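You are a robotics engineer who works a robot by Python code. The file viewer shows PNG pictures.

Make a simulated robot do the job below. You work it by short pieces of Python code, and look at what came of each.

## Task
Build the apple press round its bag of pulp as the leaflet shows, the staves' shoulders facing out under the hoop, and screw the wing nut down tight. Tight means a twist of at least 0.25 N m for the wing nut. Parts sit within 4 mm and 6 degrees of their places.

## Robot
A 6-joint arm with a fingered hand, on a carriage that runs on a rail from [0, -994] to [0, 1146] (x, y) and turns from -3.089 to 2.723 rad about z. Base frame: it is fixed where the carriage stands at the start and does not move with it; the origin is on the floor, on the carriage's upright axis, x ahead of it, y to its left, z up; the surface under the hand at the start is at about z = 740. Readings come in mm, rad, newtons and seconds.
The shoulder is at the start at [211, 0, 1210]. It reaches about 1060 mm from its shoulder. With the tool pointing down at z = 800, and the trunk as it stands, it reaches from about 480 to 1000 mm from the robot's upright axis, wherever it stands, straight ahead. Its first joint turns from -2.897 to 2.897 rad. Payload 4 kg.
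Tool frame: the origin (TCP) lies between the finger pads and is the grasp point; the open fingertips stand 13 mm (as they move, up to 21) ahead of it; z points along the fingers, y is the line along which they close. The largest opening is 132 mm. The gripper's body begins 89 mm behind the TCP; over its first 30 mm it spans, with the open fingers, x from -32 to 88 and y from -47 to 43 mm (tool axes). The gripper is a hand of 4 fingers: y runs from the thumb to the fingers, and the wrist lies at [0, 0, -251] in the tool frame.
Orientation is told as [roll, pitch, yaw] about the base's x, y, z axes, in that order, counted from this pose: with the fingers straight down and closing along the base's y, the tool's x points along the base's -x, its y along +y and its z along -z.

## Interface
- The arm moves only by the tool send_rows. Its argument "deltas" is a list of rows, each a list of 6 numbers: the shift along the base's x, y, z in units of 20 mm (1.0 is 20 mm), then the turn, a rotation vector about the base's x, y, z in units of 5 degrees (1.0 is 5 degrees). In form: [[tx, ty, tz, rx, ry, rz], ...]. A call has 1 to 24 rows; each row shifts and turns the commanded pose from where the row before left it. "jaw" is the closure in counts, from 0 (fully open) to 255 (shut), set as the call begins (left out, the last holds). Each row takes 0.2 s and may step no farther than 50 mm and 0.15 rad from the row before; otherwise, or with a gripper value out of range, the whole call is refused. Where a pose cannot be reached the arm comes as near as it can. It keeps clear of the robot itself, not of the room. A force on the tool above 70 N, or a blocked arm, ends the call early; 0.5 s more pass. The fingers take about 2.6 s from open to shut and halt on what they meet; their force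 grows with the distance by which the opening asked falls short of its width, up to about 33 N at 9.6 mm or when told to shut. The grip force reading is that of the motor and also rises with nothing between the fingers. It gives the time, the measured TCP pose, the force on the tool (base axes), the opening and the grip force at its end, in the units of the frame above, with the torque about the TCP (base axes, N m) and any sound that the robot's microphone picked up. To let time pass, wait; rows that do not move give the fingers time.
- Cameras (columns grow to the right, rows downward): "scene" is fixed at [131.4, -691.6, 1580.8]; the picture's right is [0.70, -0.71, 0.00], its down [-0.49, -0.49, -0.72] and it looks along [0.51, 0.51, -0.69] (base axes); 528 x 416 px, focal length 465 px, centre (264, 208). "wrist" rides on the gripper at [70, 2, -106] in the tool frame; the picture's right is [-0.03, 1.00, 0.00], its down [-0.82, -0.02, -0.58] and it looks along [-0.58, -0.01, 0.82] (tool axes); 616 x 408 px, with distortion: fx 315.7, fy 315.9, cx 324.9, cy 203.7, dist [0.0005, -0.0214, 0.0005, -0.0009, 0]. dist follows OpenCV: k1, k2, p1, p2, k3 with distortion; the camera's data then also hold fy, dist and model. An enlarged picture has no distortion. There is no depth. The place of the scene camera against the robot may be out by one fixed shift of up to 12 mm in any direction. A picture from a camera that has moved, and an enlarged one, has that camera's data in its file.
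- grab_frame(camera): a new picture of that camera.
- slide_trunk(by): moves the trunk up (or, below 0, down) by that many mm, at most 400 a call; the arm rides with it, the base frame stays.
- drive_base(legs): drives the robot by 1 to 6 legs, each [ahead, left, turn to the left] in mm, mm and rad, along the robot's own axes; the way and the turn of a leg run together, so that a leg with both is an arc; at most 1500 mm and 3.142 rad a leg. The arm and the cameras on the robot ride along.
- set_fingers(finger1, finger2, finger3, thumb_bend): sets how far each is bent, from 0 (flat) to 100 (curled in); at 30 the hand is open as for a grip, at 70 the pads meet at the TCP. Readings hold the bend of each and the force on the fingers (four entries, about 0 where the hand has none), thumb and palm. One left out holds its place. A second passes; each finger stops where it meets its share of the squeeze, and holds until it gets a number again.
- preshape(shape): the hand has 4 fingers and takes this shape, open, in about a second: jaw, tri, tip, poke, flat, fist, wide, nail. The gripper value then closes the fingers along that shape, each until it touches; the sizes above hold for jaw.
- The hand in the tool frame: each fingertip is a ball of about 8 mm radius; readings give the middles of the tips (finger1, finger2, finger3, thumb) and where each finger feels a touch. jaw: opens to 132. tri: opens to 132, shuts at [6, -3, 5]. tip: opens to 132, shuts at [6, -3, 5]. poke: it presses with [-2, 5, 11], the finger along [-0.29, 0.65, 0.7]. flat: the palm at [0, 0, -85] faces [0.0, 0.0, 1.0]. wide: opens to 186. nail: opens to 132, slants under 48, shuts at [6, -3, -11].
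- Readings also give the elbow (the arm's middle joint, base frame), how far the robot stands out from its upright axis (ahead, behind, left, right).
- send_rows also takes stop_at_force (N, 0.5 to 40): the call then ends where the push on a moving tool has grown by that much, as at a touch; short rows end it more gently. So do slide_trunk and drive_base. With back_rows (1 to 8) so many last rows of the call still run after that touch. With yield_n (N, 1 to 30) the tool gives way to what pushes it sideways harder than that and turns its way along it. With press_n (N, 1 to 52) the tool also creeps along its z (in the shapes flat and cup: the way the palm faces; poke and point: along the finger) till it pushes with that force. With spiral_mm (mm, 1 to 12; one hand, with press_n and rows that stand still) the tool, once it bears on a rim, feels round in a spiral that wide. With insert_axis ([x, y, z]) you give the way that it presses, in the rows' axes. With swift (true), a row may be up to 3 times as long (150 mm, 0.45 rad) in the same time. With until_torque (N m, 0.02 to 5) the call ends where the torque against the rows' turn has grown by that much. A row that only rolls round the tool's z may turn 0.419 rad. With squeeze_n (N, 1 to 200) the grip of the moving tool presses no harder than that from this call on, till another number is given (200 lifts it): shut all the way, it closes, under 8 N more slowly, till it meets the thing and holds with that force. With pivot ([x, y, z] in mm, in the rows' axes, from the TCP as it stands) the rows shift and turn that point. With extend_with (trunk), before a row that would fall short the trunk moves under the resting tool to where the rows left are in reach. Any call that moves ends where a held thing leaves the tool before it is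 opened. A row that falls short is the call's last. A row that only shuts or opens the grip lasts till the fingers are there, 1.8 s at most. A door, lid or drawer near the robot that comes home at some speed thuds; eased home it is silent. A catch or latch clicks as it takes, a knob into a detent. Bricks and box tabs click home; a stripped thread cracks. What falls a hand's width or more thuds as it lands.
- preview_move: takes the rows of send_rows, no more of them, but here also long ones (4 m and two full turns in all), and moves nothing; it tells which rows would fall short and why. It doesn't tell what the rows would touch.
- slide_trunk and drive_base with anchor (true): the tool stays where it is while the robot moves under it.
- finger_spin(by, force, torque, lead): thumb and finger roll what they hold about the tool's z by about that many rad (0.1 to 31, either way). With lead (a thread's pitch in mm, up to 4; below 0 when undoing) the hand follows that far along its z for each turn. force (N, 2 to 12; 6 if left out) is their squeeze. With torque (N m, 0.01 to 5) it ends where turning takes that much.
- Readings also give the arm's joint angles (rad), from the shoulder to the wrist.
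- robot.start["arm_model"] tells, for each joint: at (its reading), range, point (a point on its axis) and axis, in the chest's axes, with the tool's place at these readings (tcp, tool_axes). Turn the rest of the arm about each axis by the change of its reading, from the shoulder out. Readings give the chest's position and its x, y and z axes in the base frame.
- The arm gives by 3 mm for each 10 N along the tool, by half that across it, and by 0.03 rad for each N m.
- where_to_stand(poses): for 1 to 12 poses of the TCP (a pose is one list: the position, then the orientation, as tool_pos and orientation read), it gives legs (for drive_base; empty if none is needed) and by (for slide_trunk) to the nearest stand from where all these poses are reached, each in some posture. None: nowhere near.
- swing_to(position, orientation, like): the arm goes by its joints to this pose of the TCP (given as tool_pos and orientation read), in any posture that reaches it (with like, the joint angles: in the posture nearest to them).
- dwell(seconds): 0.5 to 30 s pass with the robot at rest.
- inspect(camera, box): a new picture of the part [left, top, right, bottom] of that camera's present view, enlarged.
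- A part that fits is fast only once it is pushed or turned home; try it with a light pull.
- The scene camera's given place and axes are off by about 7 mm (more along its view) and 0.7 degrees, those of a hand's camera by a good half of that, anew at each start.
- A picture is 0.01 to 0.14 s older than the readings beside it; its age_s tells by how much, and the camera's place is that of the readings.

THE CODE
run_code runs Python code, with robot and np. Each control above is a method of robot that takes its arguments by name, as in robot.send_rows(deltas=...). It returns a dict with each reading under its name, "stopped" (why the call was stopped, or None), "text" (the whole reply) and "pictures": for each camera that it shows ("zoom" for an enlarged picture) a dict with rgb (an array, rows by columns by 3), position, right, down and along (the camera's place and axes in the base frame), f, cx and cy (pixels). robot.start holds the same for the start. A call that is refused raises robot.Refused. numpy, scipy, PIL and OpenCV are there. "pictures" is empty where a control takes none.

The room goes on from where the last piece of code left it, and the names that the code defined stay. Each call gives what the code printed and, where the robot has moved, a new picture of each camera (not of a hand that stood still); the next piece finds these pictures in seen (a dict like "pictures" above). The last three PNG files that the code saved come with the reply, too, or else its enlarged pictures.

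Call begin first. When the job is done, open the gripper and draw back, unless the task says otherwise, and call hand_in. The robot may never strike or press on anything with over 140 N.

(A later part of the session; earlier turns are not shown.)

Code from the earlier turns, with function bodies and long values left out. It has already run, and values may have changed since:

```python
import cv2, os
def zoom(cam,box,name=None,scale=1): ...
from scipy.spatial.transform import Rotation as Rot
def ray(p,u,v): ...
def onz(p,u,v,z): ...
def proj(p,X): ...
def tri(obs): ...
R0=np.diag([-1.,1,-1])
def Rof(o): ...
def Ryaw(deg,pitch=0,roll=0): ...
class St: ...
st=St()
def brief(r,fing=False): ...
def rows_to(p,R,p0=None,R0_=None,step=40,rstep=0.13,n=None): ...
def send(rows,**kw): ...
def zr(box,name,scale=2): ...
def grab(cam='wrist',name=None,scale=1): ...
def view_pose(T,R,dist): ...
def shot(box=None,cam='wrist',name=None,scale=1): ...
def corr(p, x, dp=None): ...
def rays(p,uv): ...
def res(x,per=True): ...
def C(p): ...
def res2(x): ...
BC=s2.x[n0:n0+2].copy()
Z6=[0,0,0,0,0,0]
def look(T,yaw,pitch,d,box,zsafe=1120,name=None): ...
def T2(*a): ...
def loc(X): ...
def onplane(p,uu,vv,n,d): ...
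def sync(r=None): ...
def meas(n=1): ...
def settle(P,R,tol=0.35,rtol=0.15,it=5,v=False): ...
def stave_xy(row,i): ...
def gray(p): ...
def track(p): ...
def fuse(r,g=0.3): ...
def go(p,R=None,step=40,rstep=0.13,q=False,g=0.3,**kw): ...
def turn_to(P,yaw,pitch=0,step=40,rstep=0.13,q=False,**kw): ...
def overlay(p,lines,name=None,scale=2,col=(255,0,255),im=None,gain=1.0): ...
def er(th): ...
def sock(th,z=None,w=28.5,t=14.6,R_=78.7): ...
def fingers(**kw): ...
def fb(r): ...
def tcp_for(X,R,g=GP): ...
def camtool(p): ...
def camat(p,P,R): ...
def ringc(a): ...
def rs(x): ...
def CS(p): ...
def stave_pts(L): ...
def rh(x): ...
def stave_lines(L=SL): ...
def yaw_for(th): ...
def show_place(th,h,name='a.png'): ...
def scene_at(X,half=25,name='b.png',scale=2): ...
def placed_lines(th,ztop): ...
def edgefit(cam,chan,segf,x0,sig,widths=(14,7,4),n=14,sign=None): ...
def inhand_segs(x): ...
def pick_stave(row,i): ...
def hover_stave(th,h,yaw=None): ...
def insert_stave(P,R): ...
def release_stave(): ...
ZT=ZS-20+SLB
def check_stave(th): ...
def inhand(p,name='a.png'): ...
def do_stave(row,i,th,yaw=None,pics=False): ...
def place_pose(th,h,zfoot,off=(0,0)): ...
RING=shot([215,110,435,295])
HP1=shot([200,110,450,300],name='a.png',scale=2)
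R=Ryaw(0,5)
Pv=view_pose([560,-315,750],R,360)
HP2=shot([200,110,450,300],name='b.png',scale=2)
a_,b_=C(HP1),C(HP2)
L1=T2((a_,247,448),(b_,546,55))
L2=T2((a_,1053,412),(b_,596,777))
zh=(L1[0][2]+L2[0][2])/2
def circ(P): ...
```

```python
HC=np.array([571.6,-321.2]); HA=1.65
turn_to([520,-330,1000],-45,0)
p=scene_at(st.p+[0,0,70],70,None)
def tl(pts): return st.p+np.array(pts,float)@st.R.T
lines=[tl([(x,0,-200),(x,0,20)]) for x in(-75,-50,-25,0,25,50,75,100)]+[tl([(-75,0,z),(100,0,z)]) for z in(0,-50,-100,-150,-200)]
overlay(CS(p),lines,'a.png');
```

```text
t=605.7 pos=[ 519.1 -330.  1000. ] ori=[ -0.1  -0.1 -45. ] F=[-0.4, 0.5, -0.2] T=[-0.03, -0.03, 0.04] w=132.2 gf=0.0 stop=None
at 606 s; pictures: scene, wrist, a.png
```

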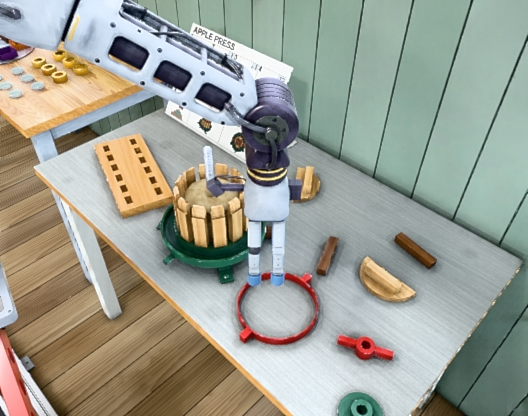

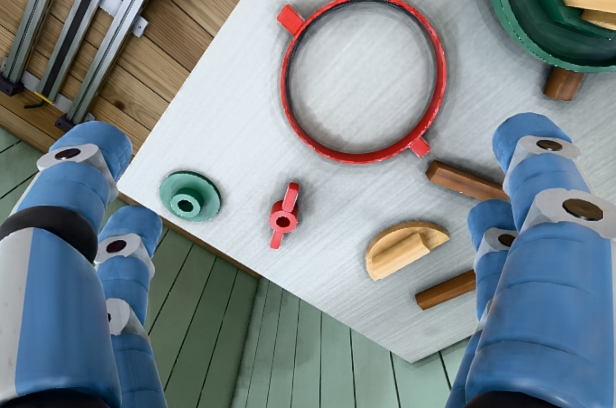

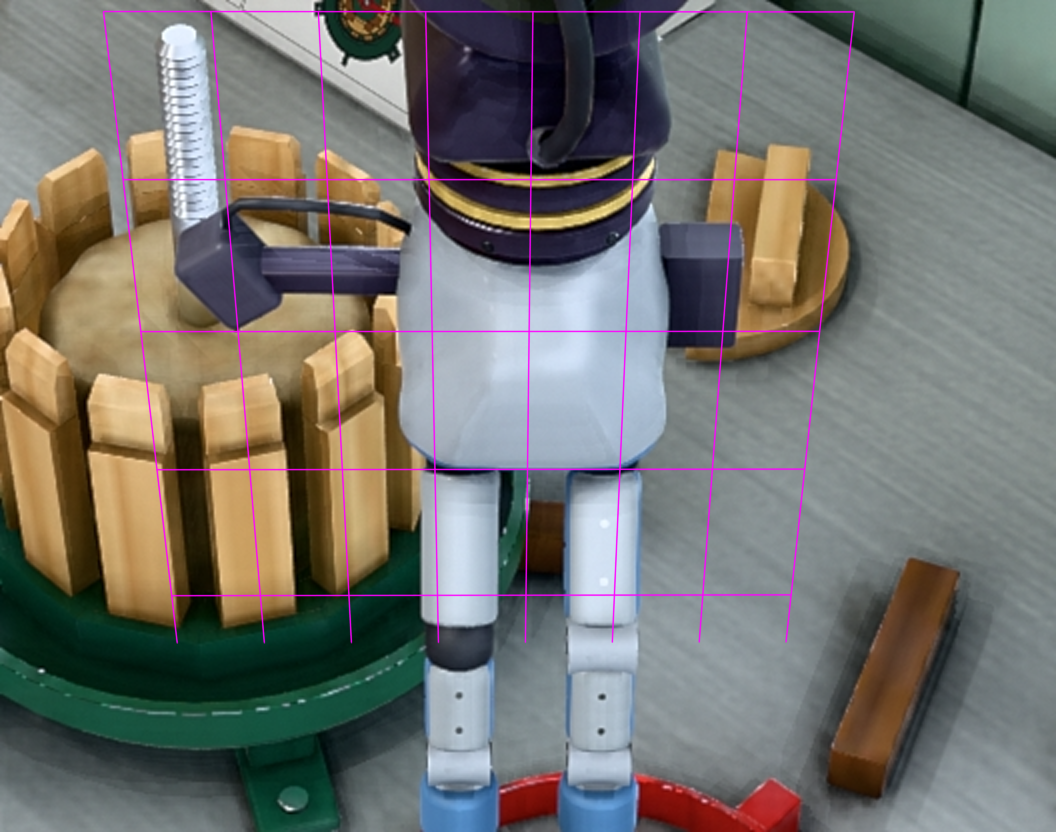

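```python
R=Ryaw(HA); TH=np.r_[HC,0]-er(HA)*81
fb(fingers(finger1=58,thumb_bend=58,finger2=24,finger3=24))
turn_to([TH[0],TH[1],900],HA,0)
go([TH[0],TH[1],820],q=True); go([TH[0],TH[1],785],step=15,q=True)
go([TH[0],TH[1],764],step=5,stop_at_force=3)
p=shot(name='a.png',scale=2)
r=go([TH[0],TH[1],746],step=1.5,stop_at_force=2.5); fb(r)
```

```text
bend=[49.0, 24.0, 24.0, 36.0] ff=[0.0, 0.0, 0.0, 0.0, 0.0, 0.0] tips=[[17.9, 42.7, 10.5], [-17.7, 79.5, 3.1], [-17.8, -79.8, 3.2], [18.5, -43.3, 10.2]] touch=None F=[0.7, 0.7, -0.4] T=[-0.01, 0.03, -0.01] gf=0.0
t=608.9 pos=[ 490.7 -323.1  898.2] ori=[0.1 0.2 1.7] F=[1.1, 0.1, -0.2] T=[0.02, 0.03, -0.04] w=44.3 gf=0.1 stop=None
t=612.3 pos=[ 491.6 -324.6  773.6] ori=[0.1 0.2 1.5] F=[1.1, -0.3, 0.1] T=[-0.02, -0.01, -0.02] w=43.5 gf=0.9 stop=stopped in row 5: the force on the tool changed by as much as was asked; the commanded pose now lies on the row's line, as far along as the tool got
t=613.9 pos=[ 491.1 -325.   772.1] ori=[0.2 0.2 1.5] F=[0.7, -0.8, 1.0] T=[0.01, -0.04, -0.03] w=43.9 gf=0.6 stop=stopped in row 3: the force on the tool changed by as much as was asked; the commanded pose now lies on the row's line, as far along as the tool got
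   bend=[57.0, 24.0, 24.0, 57.0] ff=[1.8, 0.1, 0.1, 0.0, 0.0, 0.0] tips=[[17.8, 30.2, 5.9], [-17.7, 79.5, 3.1], [-17.8, -79.8, 3.2], [18.4, -29.9, 4.9]] touch=[[22.7, 35.2, 10.5], None, None, None] F=[0.7, -0.8, 1.0] T=[0.01, -0.04, -0.03] gf=0.6
at 614 s; pictures: scene, wrist, a.png
```

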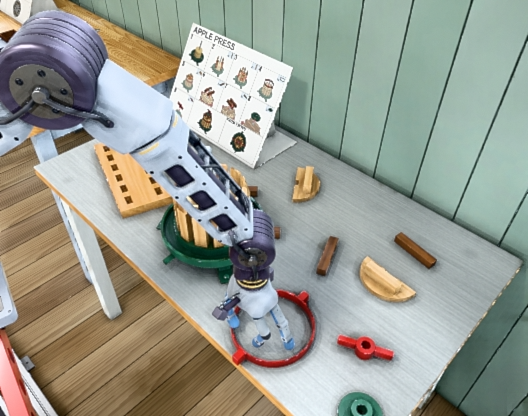

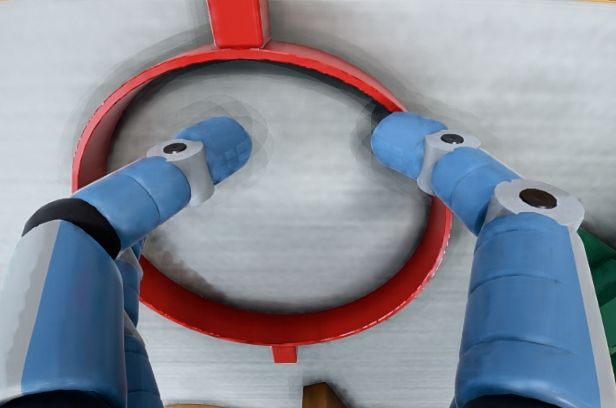

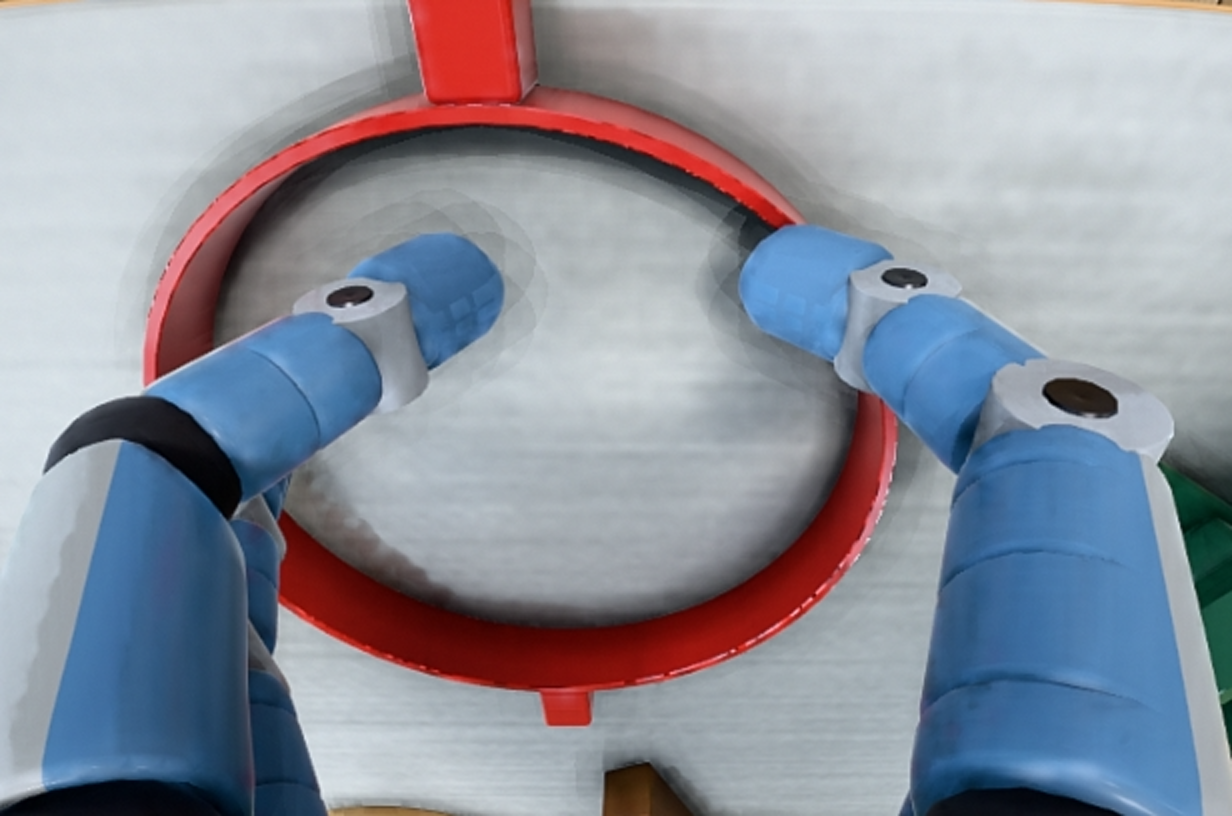

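```python
go(st.p+[0,0,20],step=5); go([st.p[0],st.p[1],930])
def redmask(im):
    im=im.astype(int); return (im[...,0]>1.7*im[...,1])&(im[...,0]>1.7*im[...,2])&(im[...,0]>45)&(im[...,1]-im[...,2]<18)
def hoop_segs(x,n=36):
    c=np.array([x[0],x[1],759.]); S=[]
    for a in np.arange(15,345.1,10):
        if 165<=a<195: continue
        S.append(np.array([c+86.2*er(x[2]+a),c+86.2*er(x[2]+a+10)]))
    for a in (0,180):
        e,t=er(x[2]+a),er(x[2]+a+90)
        S+= [np.array([c+87*e+8*t,c+108*e+8*t]),np.array([c+87*e-8*t,c+108*e-8*t]),np.array([c+108*e-8*t,c+108*e+8*t])]
    return S
R=Ryaw(HA,30); Pv=view_pose([535,-340,750],R,380); print(Pv); go(Pv,R)
HP3=shot([180,90,470,310],name='a.png',scale=2)
```

```text
t=615.1 pos=[ 490.8 -324.5  792.8] ori=[-0.2 -0.3  1.6] F=[-0.1, -0.9, 0.3] T=[0.03, 0.0, 0.01] w=44.0 gf=0.0 stop=None
t=616.4 pos=[ 489.5 -322.2  931.8] ori=[-0.1 -0.2  1.6] F=[-0.4, 1.3, -0.5] T=[0.01, 0.02, -0.01] w=43.9 gf=0.1 stop=None
[ 507.8 -336.  1001.8]
t=617.9 pos=[ 508.4 -334.3 1001.9] ori=[ 0.1 29.7  1.8] F=[-0.2, 0.0, -0.3] T=[0.05, -0.01, -0.01] w=43.9 gf=0.0 stop=None
at 618 s; pictures: scene, wrist, a.png
```

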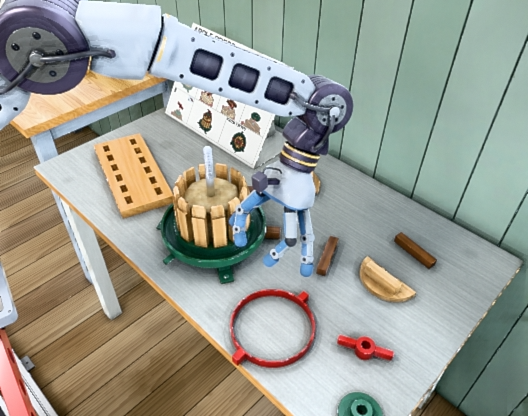

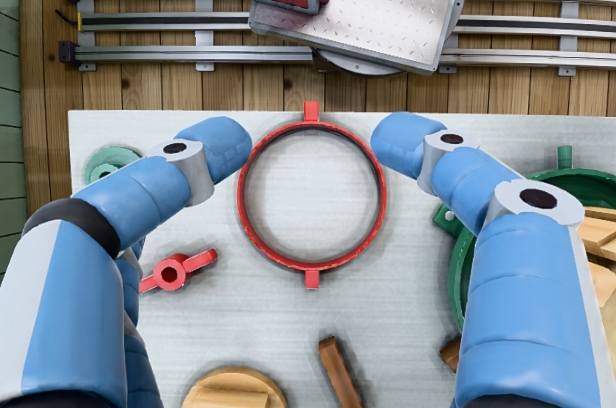

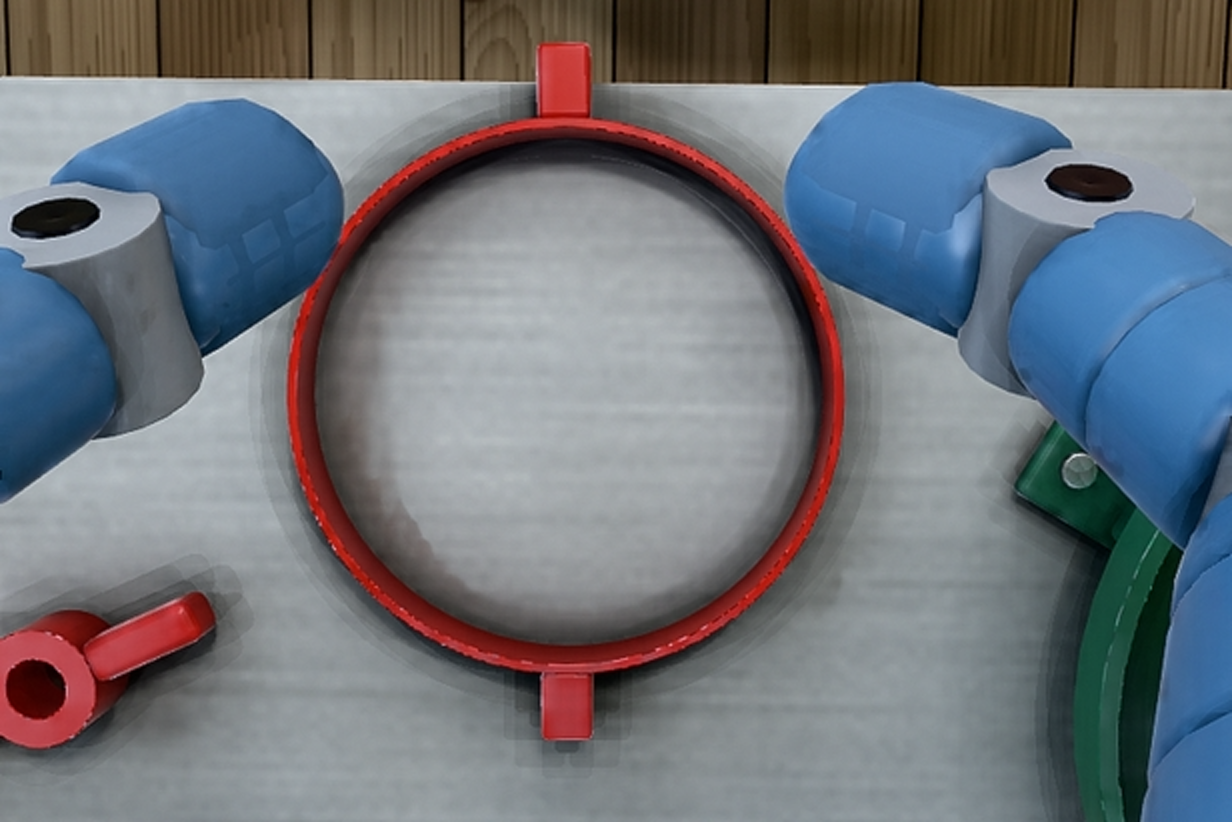

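```python
a_=C(HP3)
La=onz(a_,563/2,43/2,759);Lb=onz(a_,567/2,740/2,759)
c_,r_=circ(np.array([onz(a_,x/2,y/2,759) for x,y in [(288,385),(845,395),(566,118),(567,673)]])); print(c_,r_,La,Lb,c_-HC)
HC=c_; HA=np.degrees(np.arctan2(*(Lb-La)[1::-1])); print(HA)
R=Ryaw(HA); TH=np.r_[HC,0]-er(HA)*81
go([TH[0],TH[1],900],R); st.yaw=HA
go([TH[0],TH[1],830],q=True); go([TH[0],TH[1],790],step=10,stop_at_force=3)
p=shot(); overlay(C(p),hoop_segs([*HC,HA]),'a.png',col=(0,255,255));
```

```text
[ 527.7 -346.5] 86.24067089457971 [ 419.4 -348.3  759. ] [ 635.7 -345.2  759. ] [-43.9 -25.3]
0.8170848429586366
t=619.9 pos=[ 448.8 -348.7  899. ] ori=[ 0.2 -0.1  1.1] F=[-0.3, -0.3, 0.6] T=[0.02, -0.01, 0.02] w=43.9 gf=0.2 stop=None
t=622.6 pos=[ 446.4 -348.2  789.5] ori=[0.2 0.  1.1] F=[-0.3, 0.2, 0.3] T=[-0.02, 0.01, 0.0] w=43.9 gf=0.1 stop=None
at 623 s; pictures: scene, wrist, a.png
```

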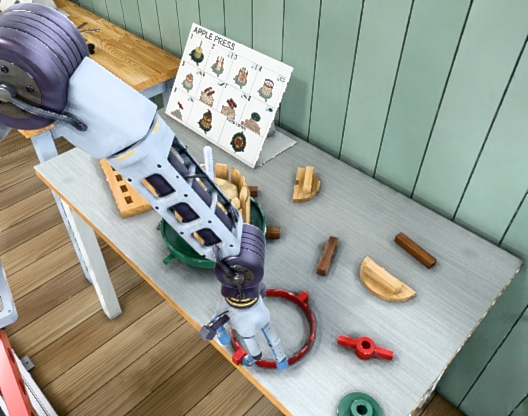

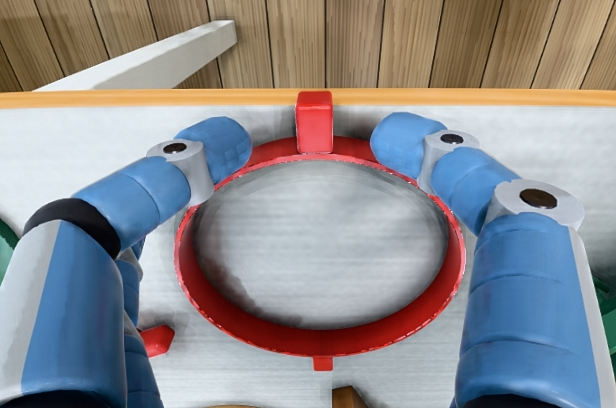

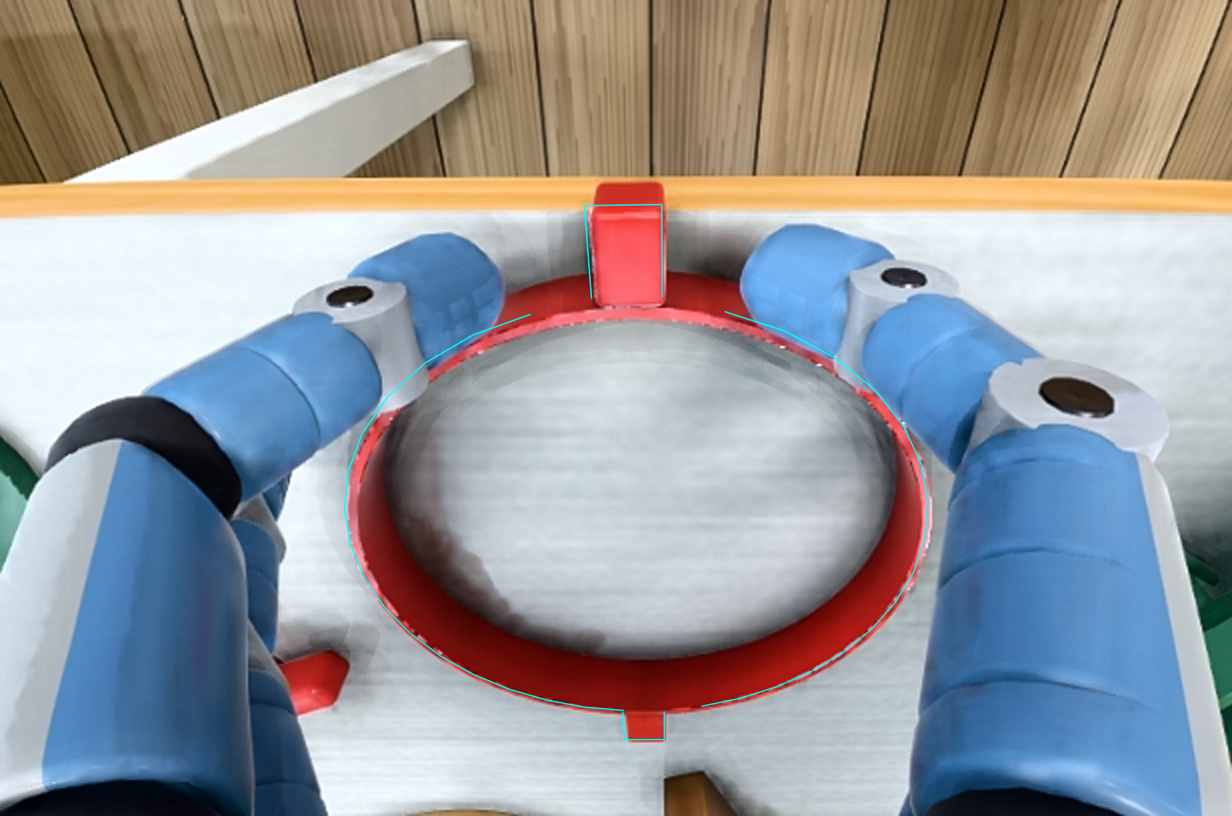

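```python
fingers(finger1=62,thumb_bend=62)
TH=TH+[0,0.6,0]
r=go([TH[0],TH[1],762],step=4,stop_at_force=3); assert not r['stopped']
r=go([TH[0],TH[1],746],step=1.5,stop_at_force=2.5); fb(r)
go([TH[0],TH[1],st.p[2]+3.5])
send([Z6],squeeze_n=45)
fb(fingers(finger1=80,thumb_bend=80)); r=robot.dwell(seconds=1); fb(r); print(r['mean force'])
```

```text
t=625.8 pos=[ 445.4 -346.7  761.1] ori=[ 0.1 -0.1  0.5] F=[0.8, 0.5, 1.0] T=[-0.03, 0.03, 0.02] w=26.9 gf=0.0 stop=None
t=627.6 pos=[ 445.5 -346.8  755. ] ori=[ 0.2 -0.1  0.6] F=[0.7, 0.3, 1.5] T=[0.0, 0.03, -0.04] w=27.0 gf=0.7 stop=stopped in row 7: the force on the tool changed by as much as was asked; the commanded pose now lies on the row's line, as far along as the tool got
   bend=[62.0, 24.0, 24.0, 63.0] ff=[0.8, 0.0, 0.0, 0.0, 0.1, 0.0] tips=[[17.9, 21.8, 5.0], [-17.7, 79.5, 3.1], [-17.8, -79.8, 3.2], [17.5, -20.3, 5.2]] touch=[[16.1, 20.7, 15.5], None, None, None] F=[0.7, 0.3, 1.5] T=[0.0, 0.03, -0.04] gf=0.7
t=628.3 pos=[ 446.9 -347.3  758.2] ori=[-0.5  0.1  1.1] F=[0.1, 0.6, 0.5] T=[-0.01, 0.0, -0.02] w=27.0 gf=0.0 stop=None
   bend=[60.0, 24.0, 24.0, 70.0] ff=[19.5, 0.1, 0.0, 0.0, 20.0, 0.0] tips=[[18.0, 25.7, 5.8], [-17.7, 79.5, 3.1], [-17.8, -79.8, 3.2], [19.6, -1.1, -0.8]] touch=[[18.5, 19.7, 5.8], None, None, [17.9, 3.4, -0.5]] F=[-0.1, -0.5, 1.1] T=[0.21, -0.01, -0.03] gf=19.1
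   bend=[60.0, 24.0, 24.0, 70.0] ff=[19.8, 0.0, 0.1, 0.0, 19.8, 0.0] tips=[[18.0, 25.7, 5.8], [-17.7, 79.5, 3.1], [-17.8, -79.8, 3.2], [19.6, -1.1, -0.8]] touch=[[19.5, 19.8, 6.7], None, None, [18.1, 4.2, -0.8]] F=[-0.2, -0.1, 0.3] T=[0.2, 0.05, 0.01] gf=19.8
[-0.1, -0.09, 0.12]
at 631 s; pictures: scene, wrist
```

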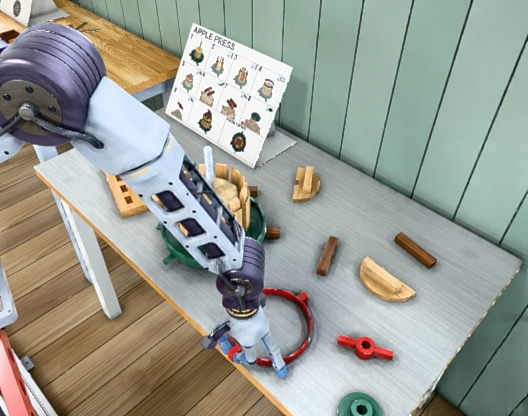

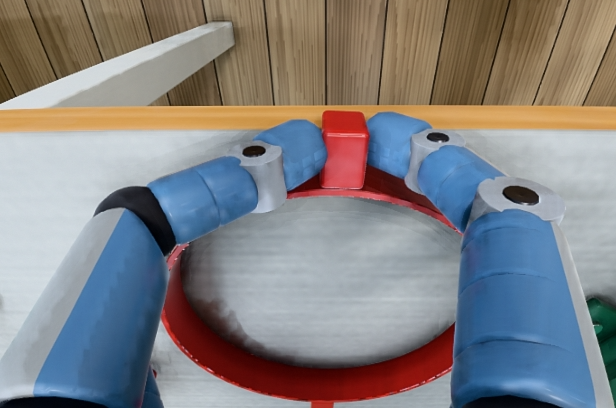

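```python
send([Z6],squeeze_n=15)
fb(fingers(finger1=55,thumb_bend=60))
go([st.p[0],st.p[1],790],step=8)
p=shot(name='a.png',scale=2); HP4=p
```

```text
bend=[55.0, 24.0, 24.0, 60.0] ff=[0.1, 0.0, 0.0, 0.0, 0.0, 0.1] tips=[[18.8, 33.1, 5.9], [-17.7, 79.5, 3.1], [-17.8, -79.8, 3.2], [18.8, -21.9, 3.9]] touch=None F=[-0.2, -1.2, -0.2] T=[-0.01, 0.0, 0.0] gf=0.1
t=633.2 pos=[ 447.7 -348.   789.8] ori=[-0.3 -0.1  1. ] F=[0.2, -0.4, -0.3] T=[-0.01, -0.01, -0.01] w=42.0 gf=0.1 stop=None
at 634 s; pictures: scene, wrist, a.png
```

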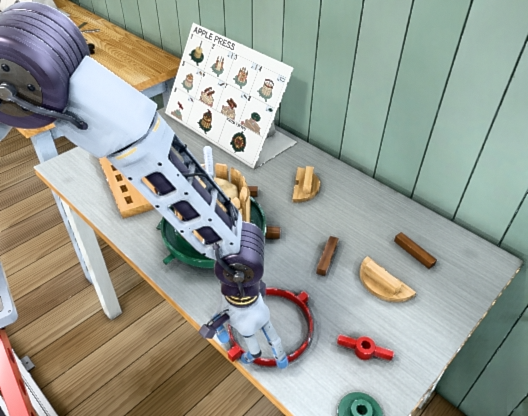

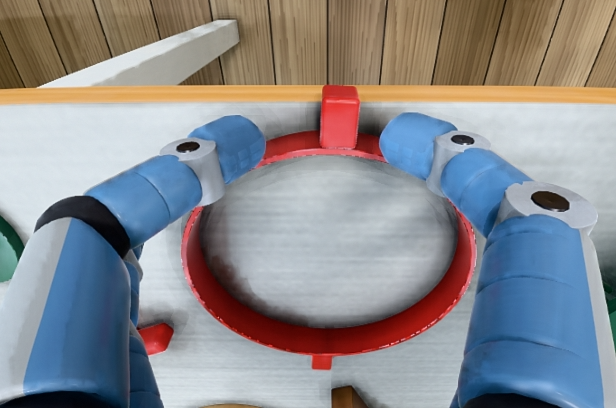

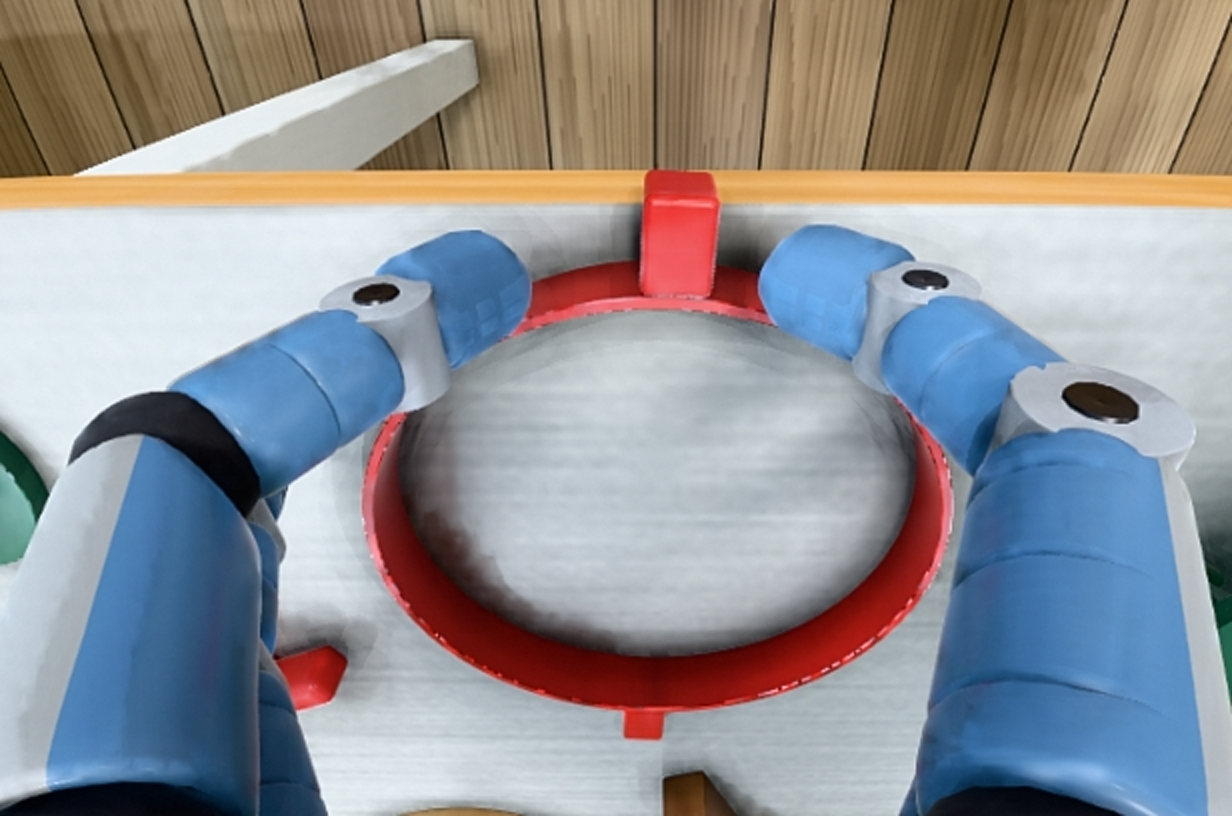

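```python
a_=camat(HP4,st.p,st.R)
La=onz(a_,682/2,194/2,759.3);Lb=onz(a_,643/2,739/2,759.3); print(La,Lb,np.linalg.norm(La-Lb))
HA=np.degrees(np.arctan2(*(Lb-La)[1::-1])); HC=(La+108*er(HA))[:2]; print(HC,HA)
R=Ryaw(HA); st.yaw=HA; TH=np.r_[HC,0]-er(HA)*81
fingers(finger1=62,thumb_bend=62)
go([TH[0],TH[1],780],R)
r=go([TH[0],TH[1],756.5],step=3,stop_at_force=3); assert not r['stopped']
fb(fingers(finger1=66,thumb_bend=66))
send([Z6],squeeze_n=45)
fb(fingers(finger1=70,thumb_bend=68));r=robot.dwell(seconds=0.5); fb(r)
```

```text
[ 419.2 -335.7  759.3] [ 636.6 -346.2  759.3] 217.6530139458252
[ 527.1 -340.9] -2.741578096559895
t=635.3 pos=[ 446.3 -336.9  779.5] ori=[-0.3  0.1 -2.5] F=[0.3, 0.3, -0.7] T=[0.03, -0.03, -0.01] w=27.2 gf=0.1 stop=None
t=637.2 pos=[ 445.6 -336.3  756.5] ori=[-0.3  0.  -2.4] F=[-0.3, 0.0, 0.2] T=[0.0, 0.0, 0.02] w=27.2 gf=0.1 stop=None
   bend=[66.0, 24.0, 24.0, 66.0] ff=[1.2, 0.0, 0.1, 0.0, 0.9, 0.0] tips=[[17.1, 15.4, 5.4], [-17.7, 79.5, 3.1], [-17.8, -79.8, 3.2], [18.0, -15.3, 4.9]] touch=[[18.6, 8.6, 5.9], None, None, [18.0, -7.9, 5.2]] F=[0.6, 0.6, 1.0] T=[0.0, 0.02, 0.01] gf=1.1
   bend=[67.0, 24.0, 24.0, 61.0] ff=[8.6, 0.1, 0.0, 0.1, 5.1, 0.0] tips=[[18.4, 11.5, 7.9], [-17.7, 79.5, 3.1], [-17.8, -79.8, 3.2], [19.9, -17.5, 2.0]] touch=[[17.8, 7.7, 11.9], None, None, [20.6, -9.8, 1.8]] F=[-1.2, 1.5, 2.5] T=[0.1, 0.05, 0.01] gf=6.5
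   bend=[65.0, 24.0, 24.0, 65.0] ff=[9.7, 0.0, 0.0, 0.0, 10.0, 0.0] tips=[[17.4, 13.6, 9.6], [-17.7, 79.5, 3.1], [-17.8, -79.8, 3.2], [20.5, -14.9, 3.1]] touch=[[18.3, 8.7, 11.8], None, None, [19.9, -8.3, 2.4]] F=[0.1, -2.7, 3.8] T=[0.06, 0.05, 0.02] gf=10.2
at 641 s; pictures: scene, wrist
```

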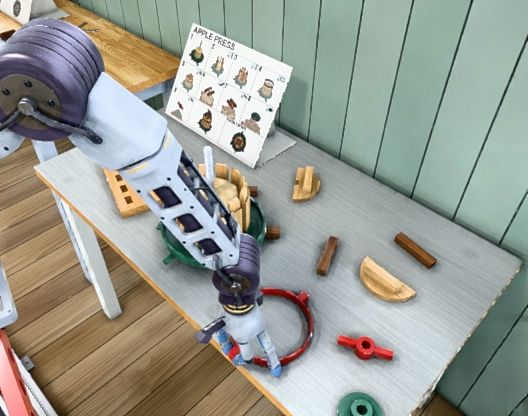

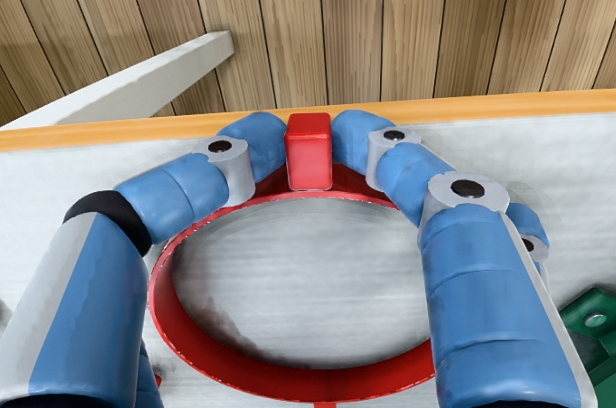

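```python
go(st.p+[0,0,12],step=3); r=robot.dwell(seconds=2); fb(r); print(r['mean force'])
scene_at(np.r_[HC,760],55,'a.png');
```

```text
t=642.0 pos=[ 445.3 -338.   767.4] ori=[-0.1  0.1 -2.9] F=[1.0, 0.2, -2.2] T=[0.04, -0.02, -0.04] w=12.6 gf=7.2 stop=None
   bend=[65.0, 24.0, 24.0, 65.0] ff=[7.6, 0.0, 0.1, 0.0, 7.4, 0.0] tips=[[18.1, 13.6, 10.2], [-17.7, 79.5, 3.1], [-17.8, -79.8, 3.2], [20.3, -13.0, 3.3]] touch=[[17.5, 9.7, 9.4], None, None, [19.7, -6.6, 4.9]] F=[0.0, 0.0, -1.8] T=[0.03, -0.03, -0.02] gf=7.6
[0.53, -0.03, -1.96]
at 644 s; pictures: scene, wrist, a.png
```

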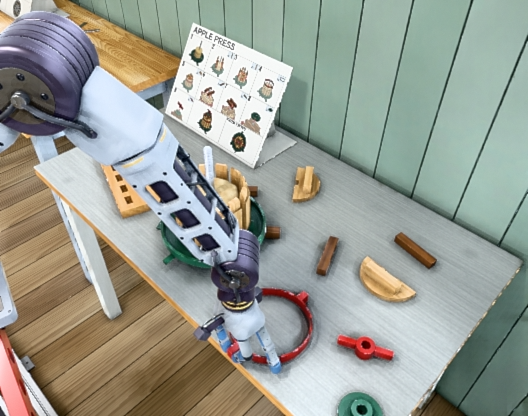

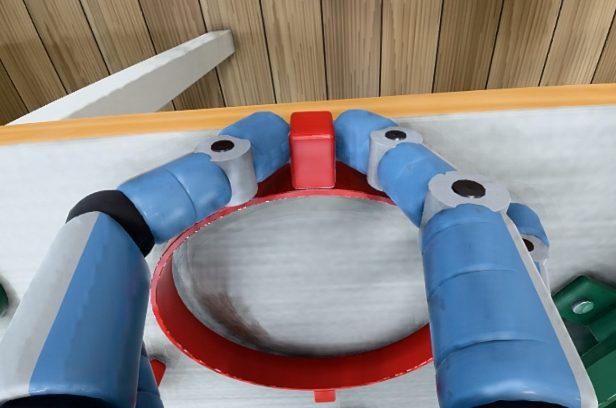

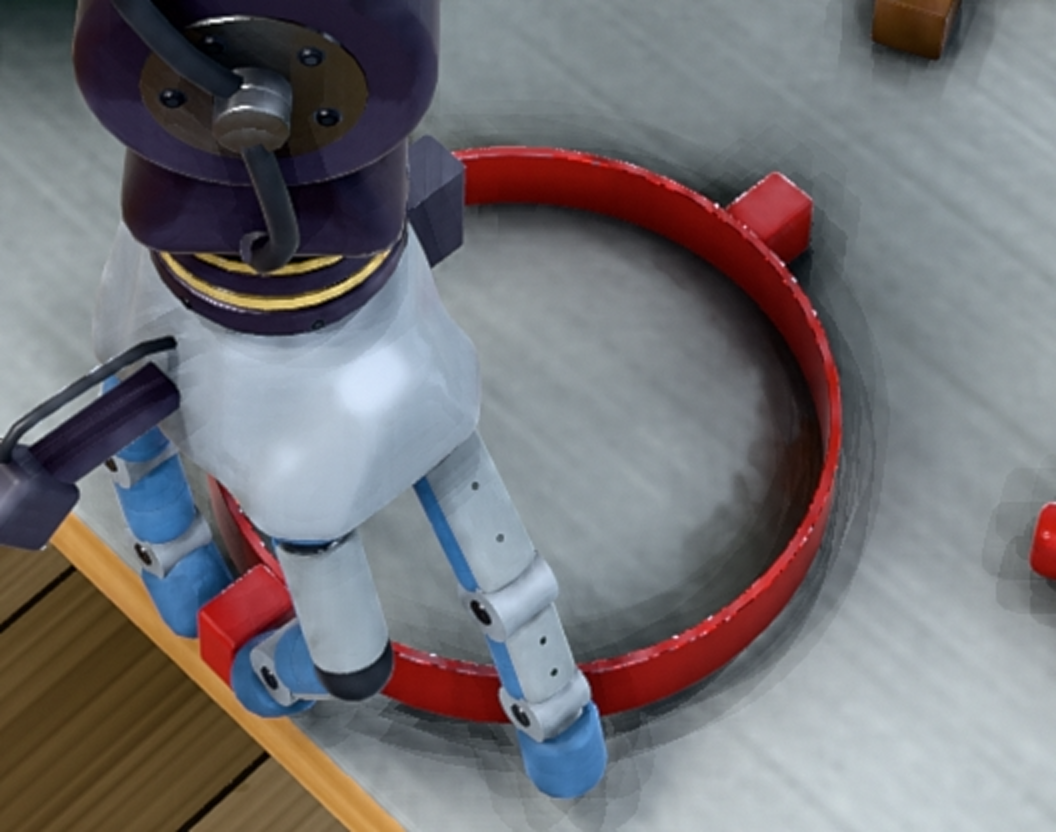

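```python
go(st.p-[0,0,10],step=2,stop_at_force=3)
send([Z6],squeeze_n=15)
fb(fingers(finger1=58,thumb_bend=58))
go([st.p[0],st.p[1],800],step=8); go([480,-340,950])
r=robot.preshape(shape='wide'); fb(r)
for b in (0,5,10,15,20):
    fingers(finger2=b,finger3=b); r=robot.dwell(seconds=0.5); print(b,r['fingertips'],r['bend'])
```

```text
t=645.3 pos=[ 445.2 -337.8  757.3] ori=[-0.1  0.1 -2.9] F=[-0.2, 0.4, -1.4] T=[0.06, -0.03, -0.03] w=12.8 gf=8.2 stop=None
   bend=[59.0, 24.0, 24.0, 57.0] ff=[0.0, 0.0, 0.0, 0.0, 0.0, 0.1] tips=[[17.6, 25.5, 6.5], [-17.7, 79.5, 3.1], [-17.8, -79.8, 3.2], [17.1, -28.9, 4.7]] touch=None F=[0.1, 0.9, -0.9] T=[-0.03, 0.01, 0.0] gf=0.1
t=648.6 pos=[ 444.6 -337.4  800. ] ori=[-0.2  0.2 -2.9] F=[0.0, 0.6, 0.2] T=[0.0, -0.01, 0.01] w=43.0 gf=0.1 stop=None
t=649.9 pos=[ 481.5 -339.8  951.3] ori=[ 0.2  0.  -2.9] F=[0.5, -0.2, 0.2] T=[-0.02, -0.01, 0.02] w=43.0 gf=0.0 stop=None
   bend=[4.0, 2.0, 2.0, 24.0] ff=[0.0, 0.1, 0.1, 0.0, 0.0, 0.0] tips=[[17.9, 100.9, -12.4], [-18.0, 102.5, -12.1], [-17.9, -101.5, -12.0], [17.2, -98.2, -9.7]] touch=None F=[-0.6, 0.6, 0.3] T=[0.01, -0.02, -0.01] gf=0.0
0 [[18.5, 100.0, -10.7], [-18.0, 105.7, -13.9], [-18.2, -101.8, -12.9], [18.3, -100.7, -14.6]] [4.0, 0.0, 2.0, 0.0]
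5 [[18.5, 100.0, -10.7], [-17.9, 102.7, -13.1], [-18.6, -98.4, -10.3], [18.3, -100.7, -14.6]] [4.0, 0.0, 5.0, 0.0]
10 [[18.5, 100.0, -10.7], [-18.6, 99.6, -9.1], [-18.5, -94.5, -5.9], [18.3, -100.7, -14.6]] [4.0, 3.0, 10.0, 0.0]
15 [[18.5, 100.0, -10.7], [-18.1, 95.5, -6.0], [-18.0, -89.7, -3.8], [18.3, -100.7, -14.6]] [4.0, 8.0, 15.0, 0.0]
20 [[18.5, 100.0, -10.7], [-18.5, 92.9, -3.5], [-18.6, -84.4, 0.5], [18.3, -100.7, -14.6]] [4.0, 10.0, 20.0, 0.0]
at 658 s; pictures: scene, wrist
```

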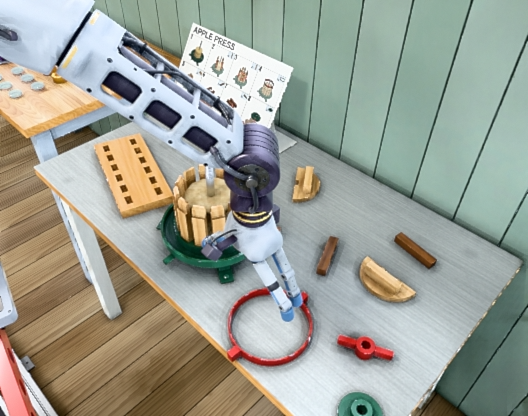

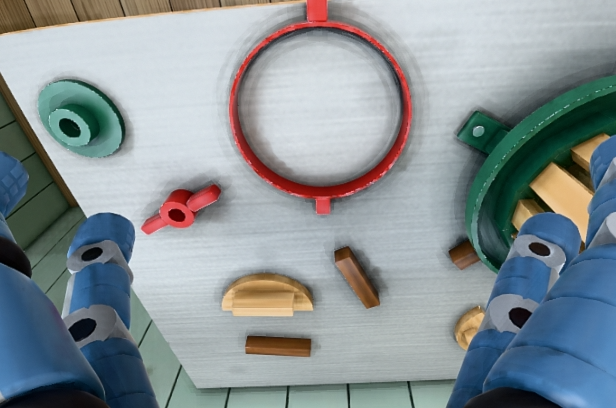

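```python
r=robot.preshape(shape='jaw'); 
fingers(finger1=25,thumb_bend=25)
for b in (0,0,5,10,15,20,2):
    fingers(finger2=b,finger3=b); r=robot.dwell(seconds=0.7); print(b,r['fingertips'],r['bend'])
def Rtilt(Ddeg,alpha):
    D=er(Ddeg); a=np.radians(alpha); Zv=np.array([0,0,1.])
    z=-D*np.sin(a)-Zv*np.cos(a); x=-(D*np.cos(a)-Zv*np.sin(a)); return np.stack([x,np.cross(z,x),z],1)
print(np.degrees(Rot.from_matrix(Rtilt(177,55)@R0).as_euler('xyz')))
for D,X in [(177,[527,-341,752]),(90,[*BC,897]),(270,[*BC,897]),(90,[*BC,1040]),(270,[*BC,1040])]:
    R=Rtilt(D,55); P=tcp_for(X,R,np.array([-18,0,-4.5]))
    o=Rot.from_matrix(R@R0).as_euler('xyz')
    r=robot.where_to_stand(poses=[[*map(float,P),*map(float,o)]]); print(D,P,r['text'])
```

```text
0 [[18.0, 78.4, 3.3], [-17.4, 104.3, -12.5], [-18.0, -104.1, -14.1], [17.8, -81.4, 3.2]] [25.0, 0.0, 0.0, 17.0]
0 [[18.0, 78.4, 3.3], [-17.4, 104.3, -12.5], [-18.0, -106.1, -14.7], [18.1, -81.2, 2.8]] [25.0, 0.0, 0.0, 28.0]
5 [[18.0, 78.4, 3.3], [-17.3, 98.5, -8.6], [-17.9, -103.6, -13.4], [18.8, -80.0, 3.1]] [25.0, 4.0, 0.0, 13.0]
10 [[18.0, 78.4, 3.3], [-18.2, 100.2, -9.5], [-17.6, -101.4, -9.8], [17.7, -79.1, 2.7]] [25.0, 4.0, 2.0, 12.0]
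15 [[18.0, 78.4, 3.3], [-18.3, 90.4, -3.2], [-18.3, -89.6, -2.8], [18.1, -78.9, 2.7]] [25.0, 15.0, 15.0, 15.0]
20 [[18.0, 78.4, 3.3], [-17.9, 85.5, 0.3], [-18.1, -85.1, 0.3], [18.1, -78.9, 2.7]] [25.0, 20.0, 19.0, 18.0]
2 [[18.0, 78.4, 3.3], [-17.8, 101.9, -12.0], [-17.6, -102.8, -13.4], [18.1, -78.9, 2.7]] [25.0, 2.0, 0.0, 13.0]
[  0.  55. 177.]
177 [ 541.  -341.7  764.2] legs: []
by: 0.0
90 [617.1 -77.8 909.2] legs: []
by: 0.0
270 [617.1 -49.8 909.2] legs: []
by: 0.0
90 [ 617.1  -77.8 1052.2] legs: []
by: 0.0
270 [ 617.1  -49.8 1052.2] legs: [[-23.3, -5.4, 0.0]]
by: 0.0
at 673 s; pictures: scene, wrist
```

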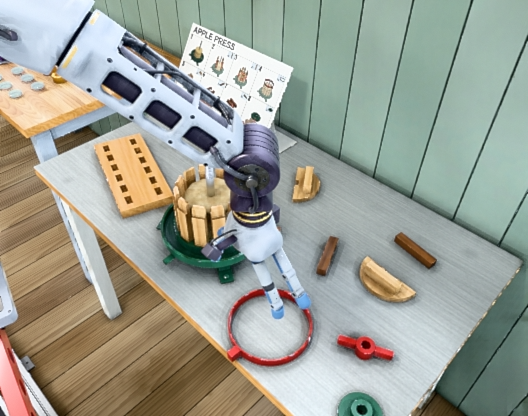

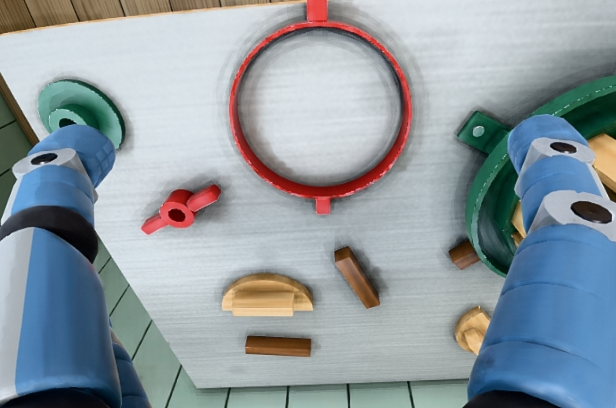

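```python
GH=np.array([-18,0,-5.])
def path_rows(pts):
    rows=[];pa,Ra=st.p,st.R
    for P,R in pts: rows+=rows_to(P,R,pa,Ra,n=1); pa,Ra=np.array(P,float),R
    return [[float(x) for x in r] for r in rows]
turn_to([540,-340,1020],-183,0)
for yaws in ([-227,-270],[-136,-90]):
    pts=[]
    for X,yw in [([527,-341,1000],-183),([527,-341,880],-183),([527,-341,752],-183),([527,-341,1050],-183),([570,-200,1050],yaws[0]),([*BC,1050],yaws[1]),([*BC,970],yaws[1]),([*BC,895],yaws[1])]:
        R=Ryaw(yw,55); pts.append((tcp_for(X,R,GH),R))
    r=robot.preview_move(deltas=path_rows(pts)); print(r['text'])
```

```text
t=679.5 pos=[ 541.3 -340.7 1020.8] ori=[  0.1  -0.1 176.7] F=[-0.4, 0.6, -0.8] T=[-0.01, 0.01, 0.02] w=143.3 gf=0.0 stop=None
would fall short: row 5, 6, 7, 8 (row 5: joint 4 at its end (1 is at the shoulder); short by 55.0 mm and 0.314 rad; another posture of the arm reaches the last pose; with extend_with the robot looks for a place from which the rows are in reach)
fingertips at the last pose, as now bent (base frame): [[538.0, -90.0, 921.0], [515.0, -57.0, 900.0], [721.0, -57.0, 900.0], [696.0, -91.0, 921.0]]
every row is in reach
fingertips at the last pose, as now bent (base frame): [[696.0, -36.0, 921.0], [719.0, -69.0, 900.0], [513.0, -70.0, 900.0], [538.0, -36.0, 921.0]]
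at 680 s; pictures: scene, wrist
```

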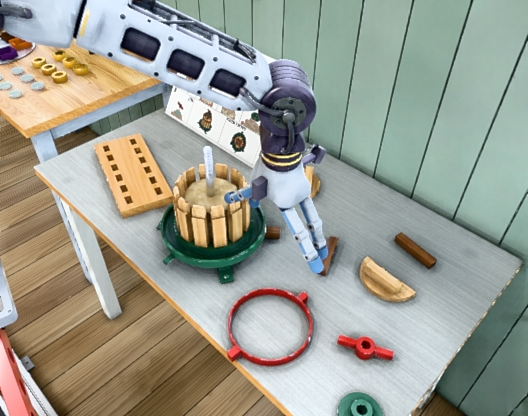

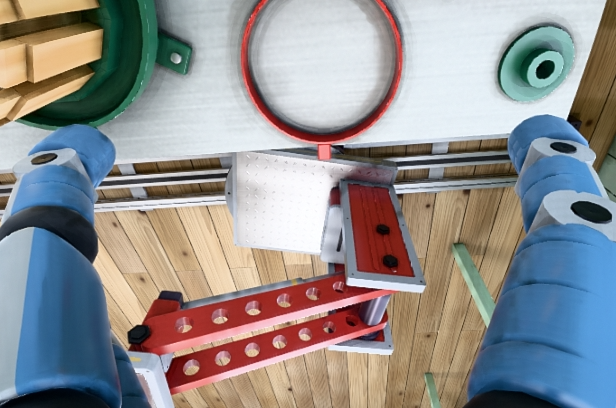

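```python
R=Ryaw(-183,55); go(tcp_for([527,-341,960],R,GH),R,rstep=0.1); print(st.last['joint angles'],st.last['elbow'])
def hoop_segs3(x,outer=86.2):
    # x: centre of the top (3), rotvec tilt (2), yaw deg ; world frame
    Rh=Rot.from_rotvec([x[3],x[4],0]).as_matrix(); S=[]
    for a in np.arange(15,345.1,10):
        if 165<=a<195 or a>340: continue
        S.append(np.array([outer*er(x[5]+a),outer*er(x[5]+a+10)]))
    for a in (0,180):
        e,t=er(x[5]+a),er(x[5]+a+90)
        S+= [np.array([87*e+8*t,108*e+8*t]),np.array([87*e-8*t,108*e-8*t]),np.array([108*e-8*t,108*e+8*t])]
    return [x[:3]+L@Rh.T for L in S]
def redch(p): im=p['rgb'].astype(float); return 100*(im[...,0]-0.5*(im[...,1]+im[...,2]))/(im.sum(2)/3+30)
def fit_hoop(p,cam,x0,sig,name='a.png'):
    x,qual=edgefit(cam,redch(p),hoop_segs3,np.array(x0,float),np.array(sig,float),widths=(10,5,3),n=3)
    print('hoop',np.round(x[:3],1),np.round(np.degrees(x[3:5]),1),round(x[5],1),qual)
    if name: overlay(cam,hoop_segs3(x),name,col=(0,255,255))
    return x
p=shot([170,30,480,250]); xh=fit_hoop(p,C(p),[*HC,759.3,0,0,HA],[10,10,.01,1e-4,1e-4,5])
```

```text
t=681.9 pos=[ 542.5 -342.1  973.3] ori=[  0.4  55.1 177.3] F=[-0.2, 0.1, 1.0] T=[0.03, -0.02, -0.01] w=143.3 gf=0.0 stop=None
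[2.32, 0.576, 0.0, 2.049, 1.798, 0.733, -0.949] [212.0, -147.6, 1421.9]
hoop [ 527.2 -341.4  759.3] [0. 0.] -3.1 (40, 0.29, 0.9)
at 682 s; pictures: scene, wrist, a.png
```

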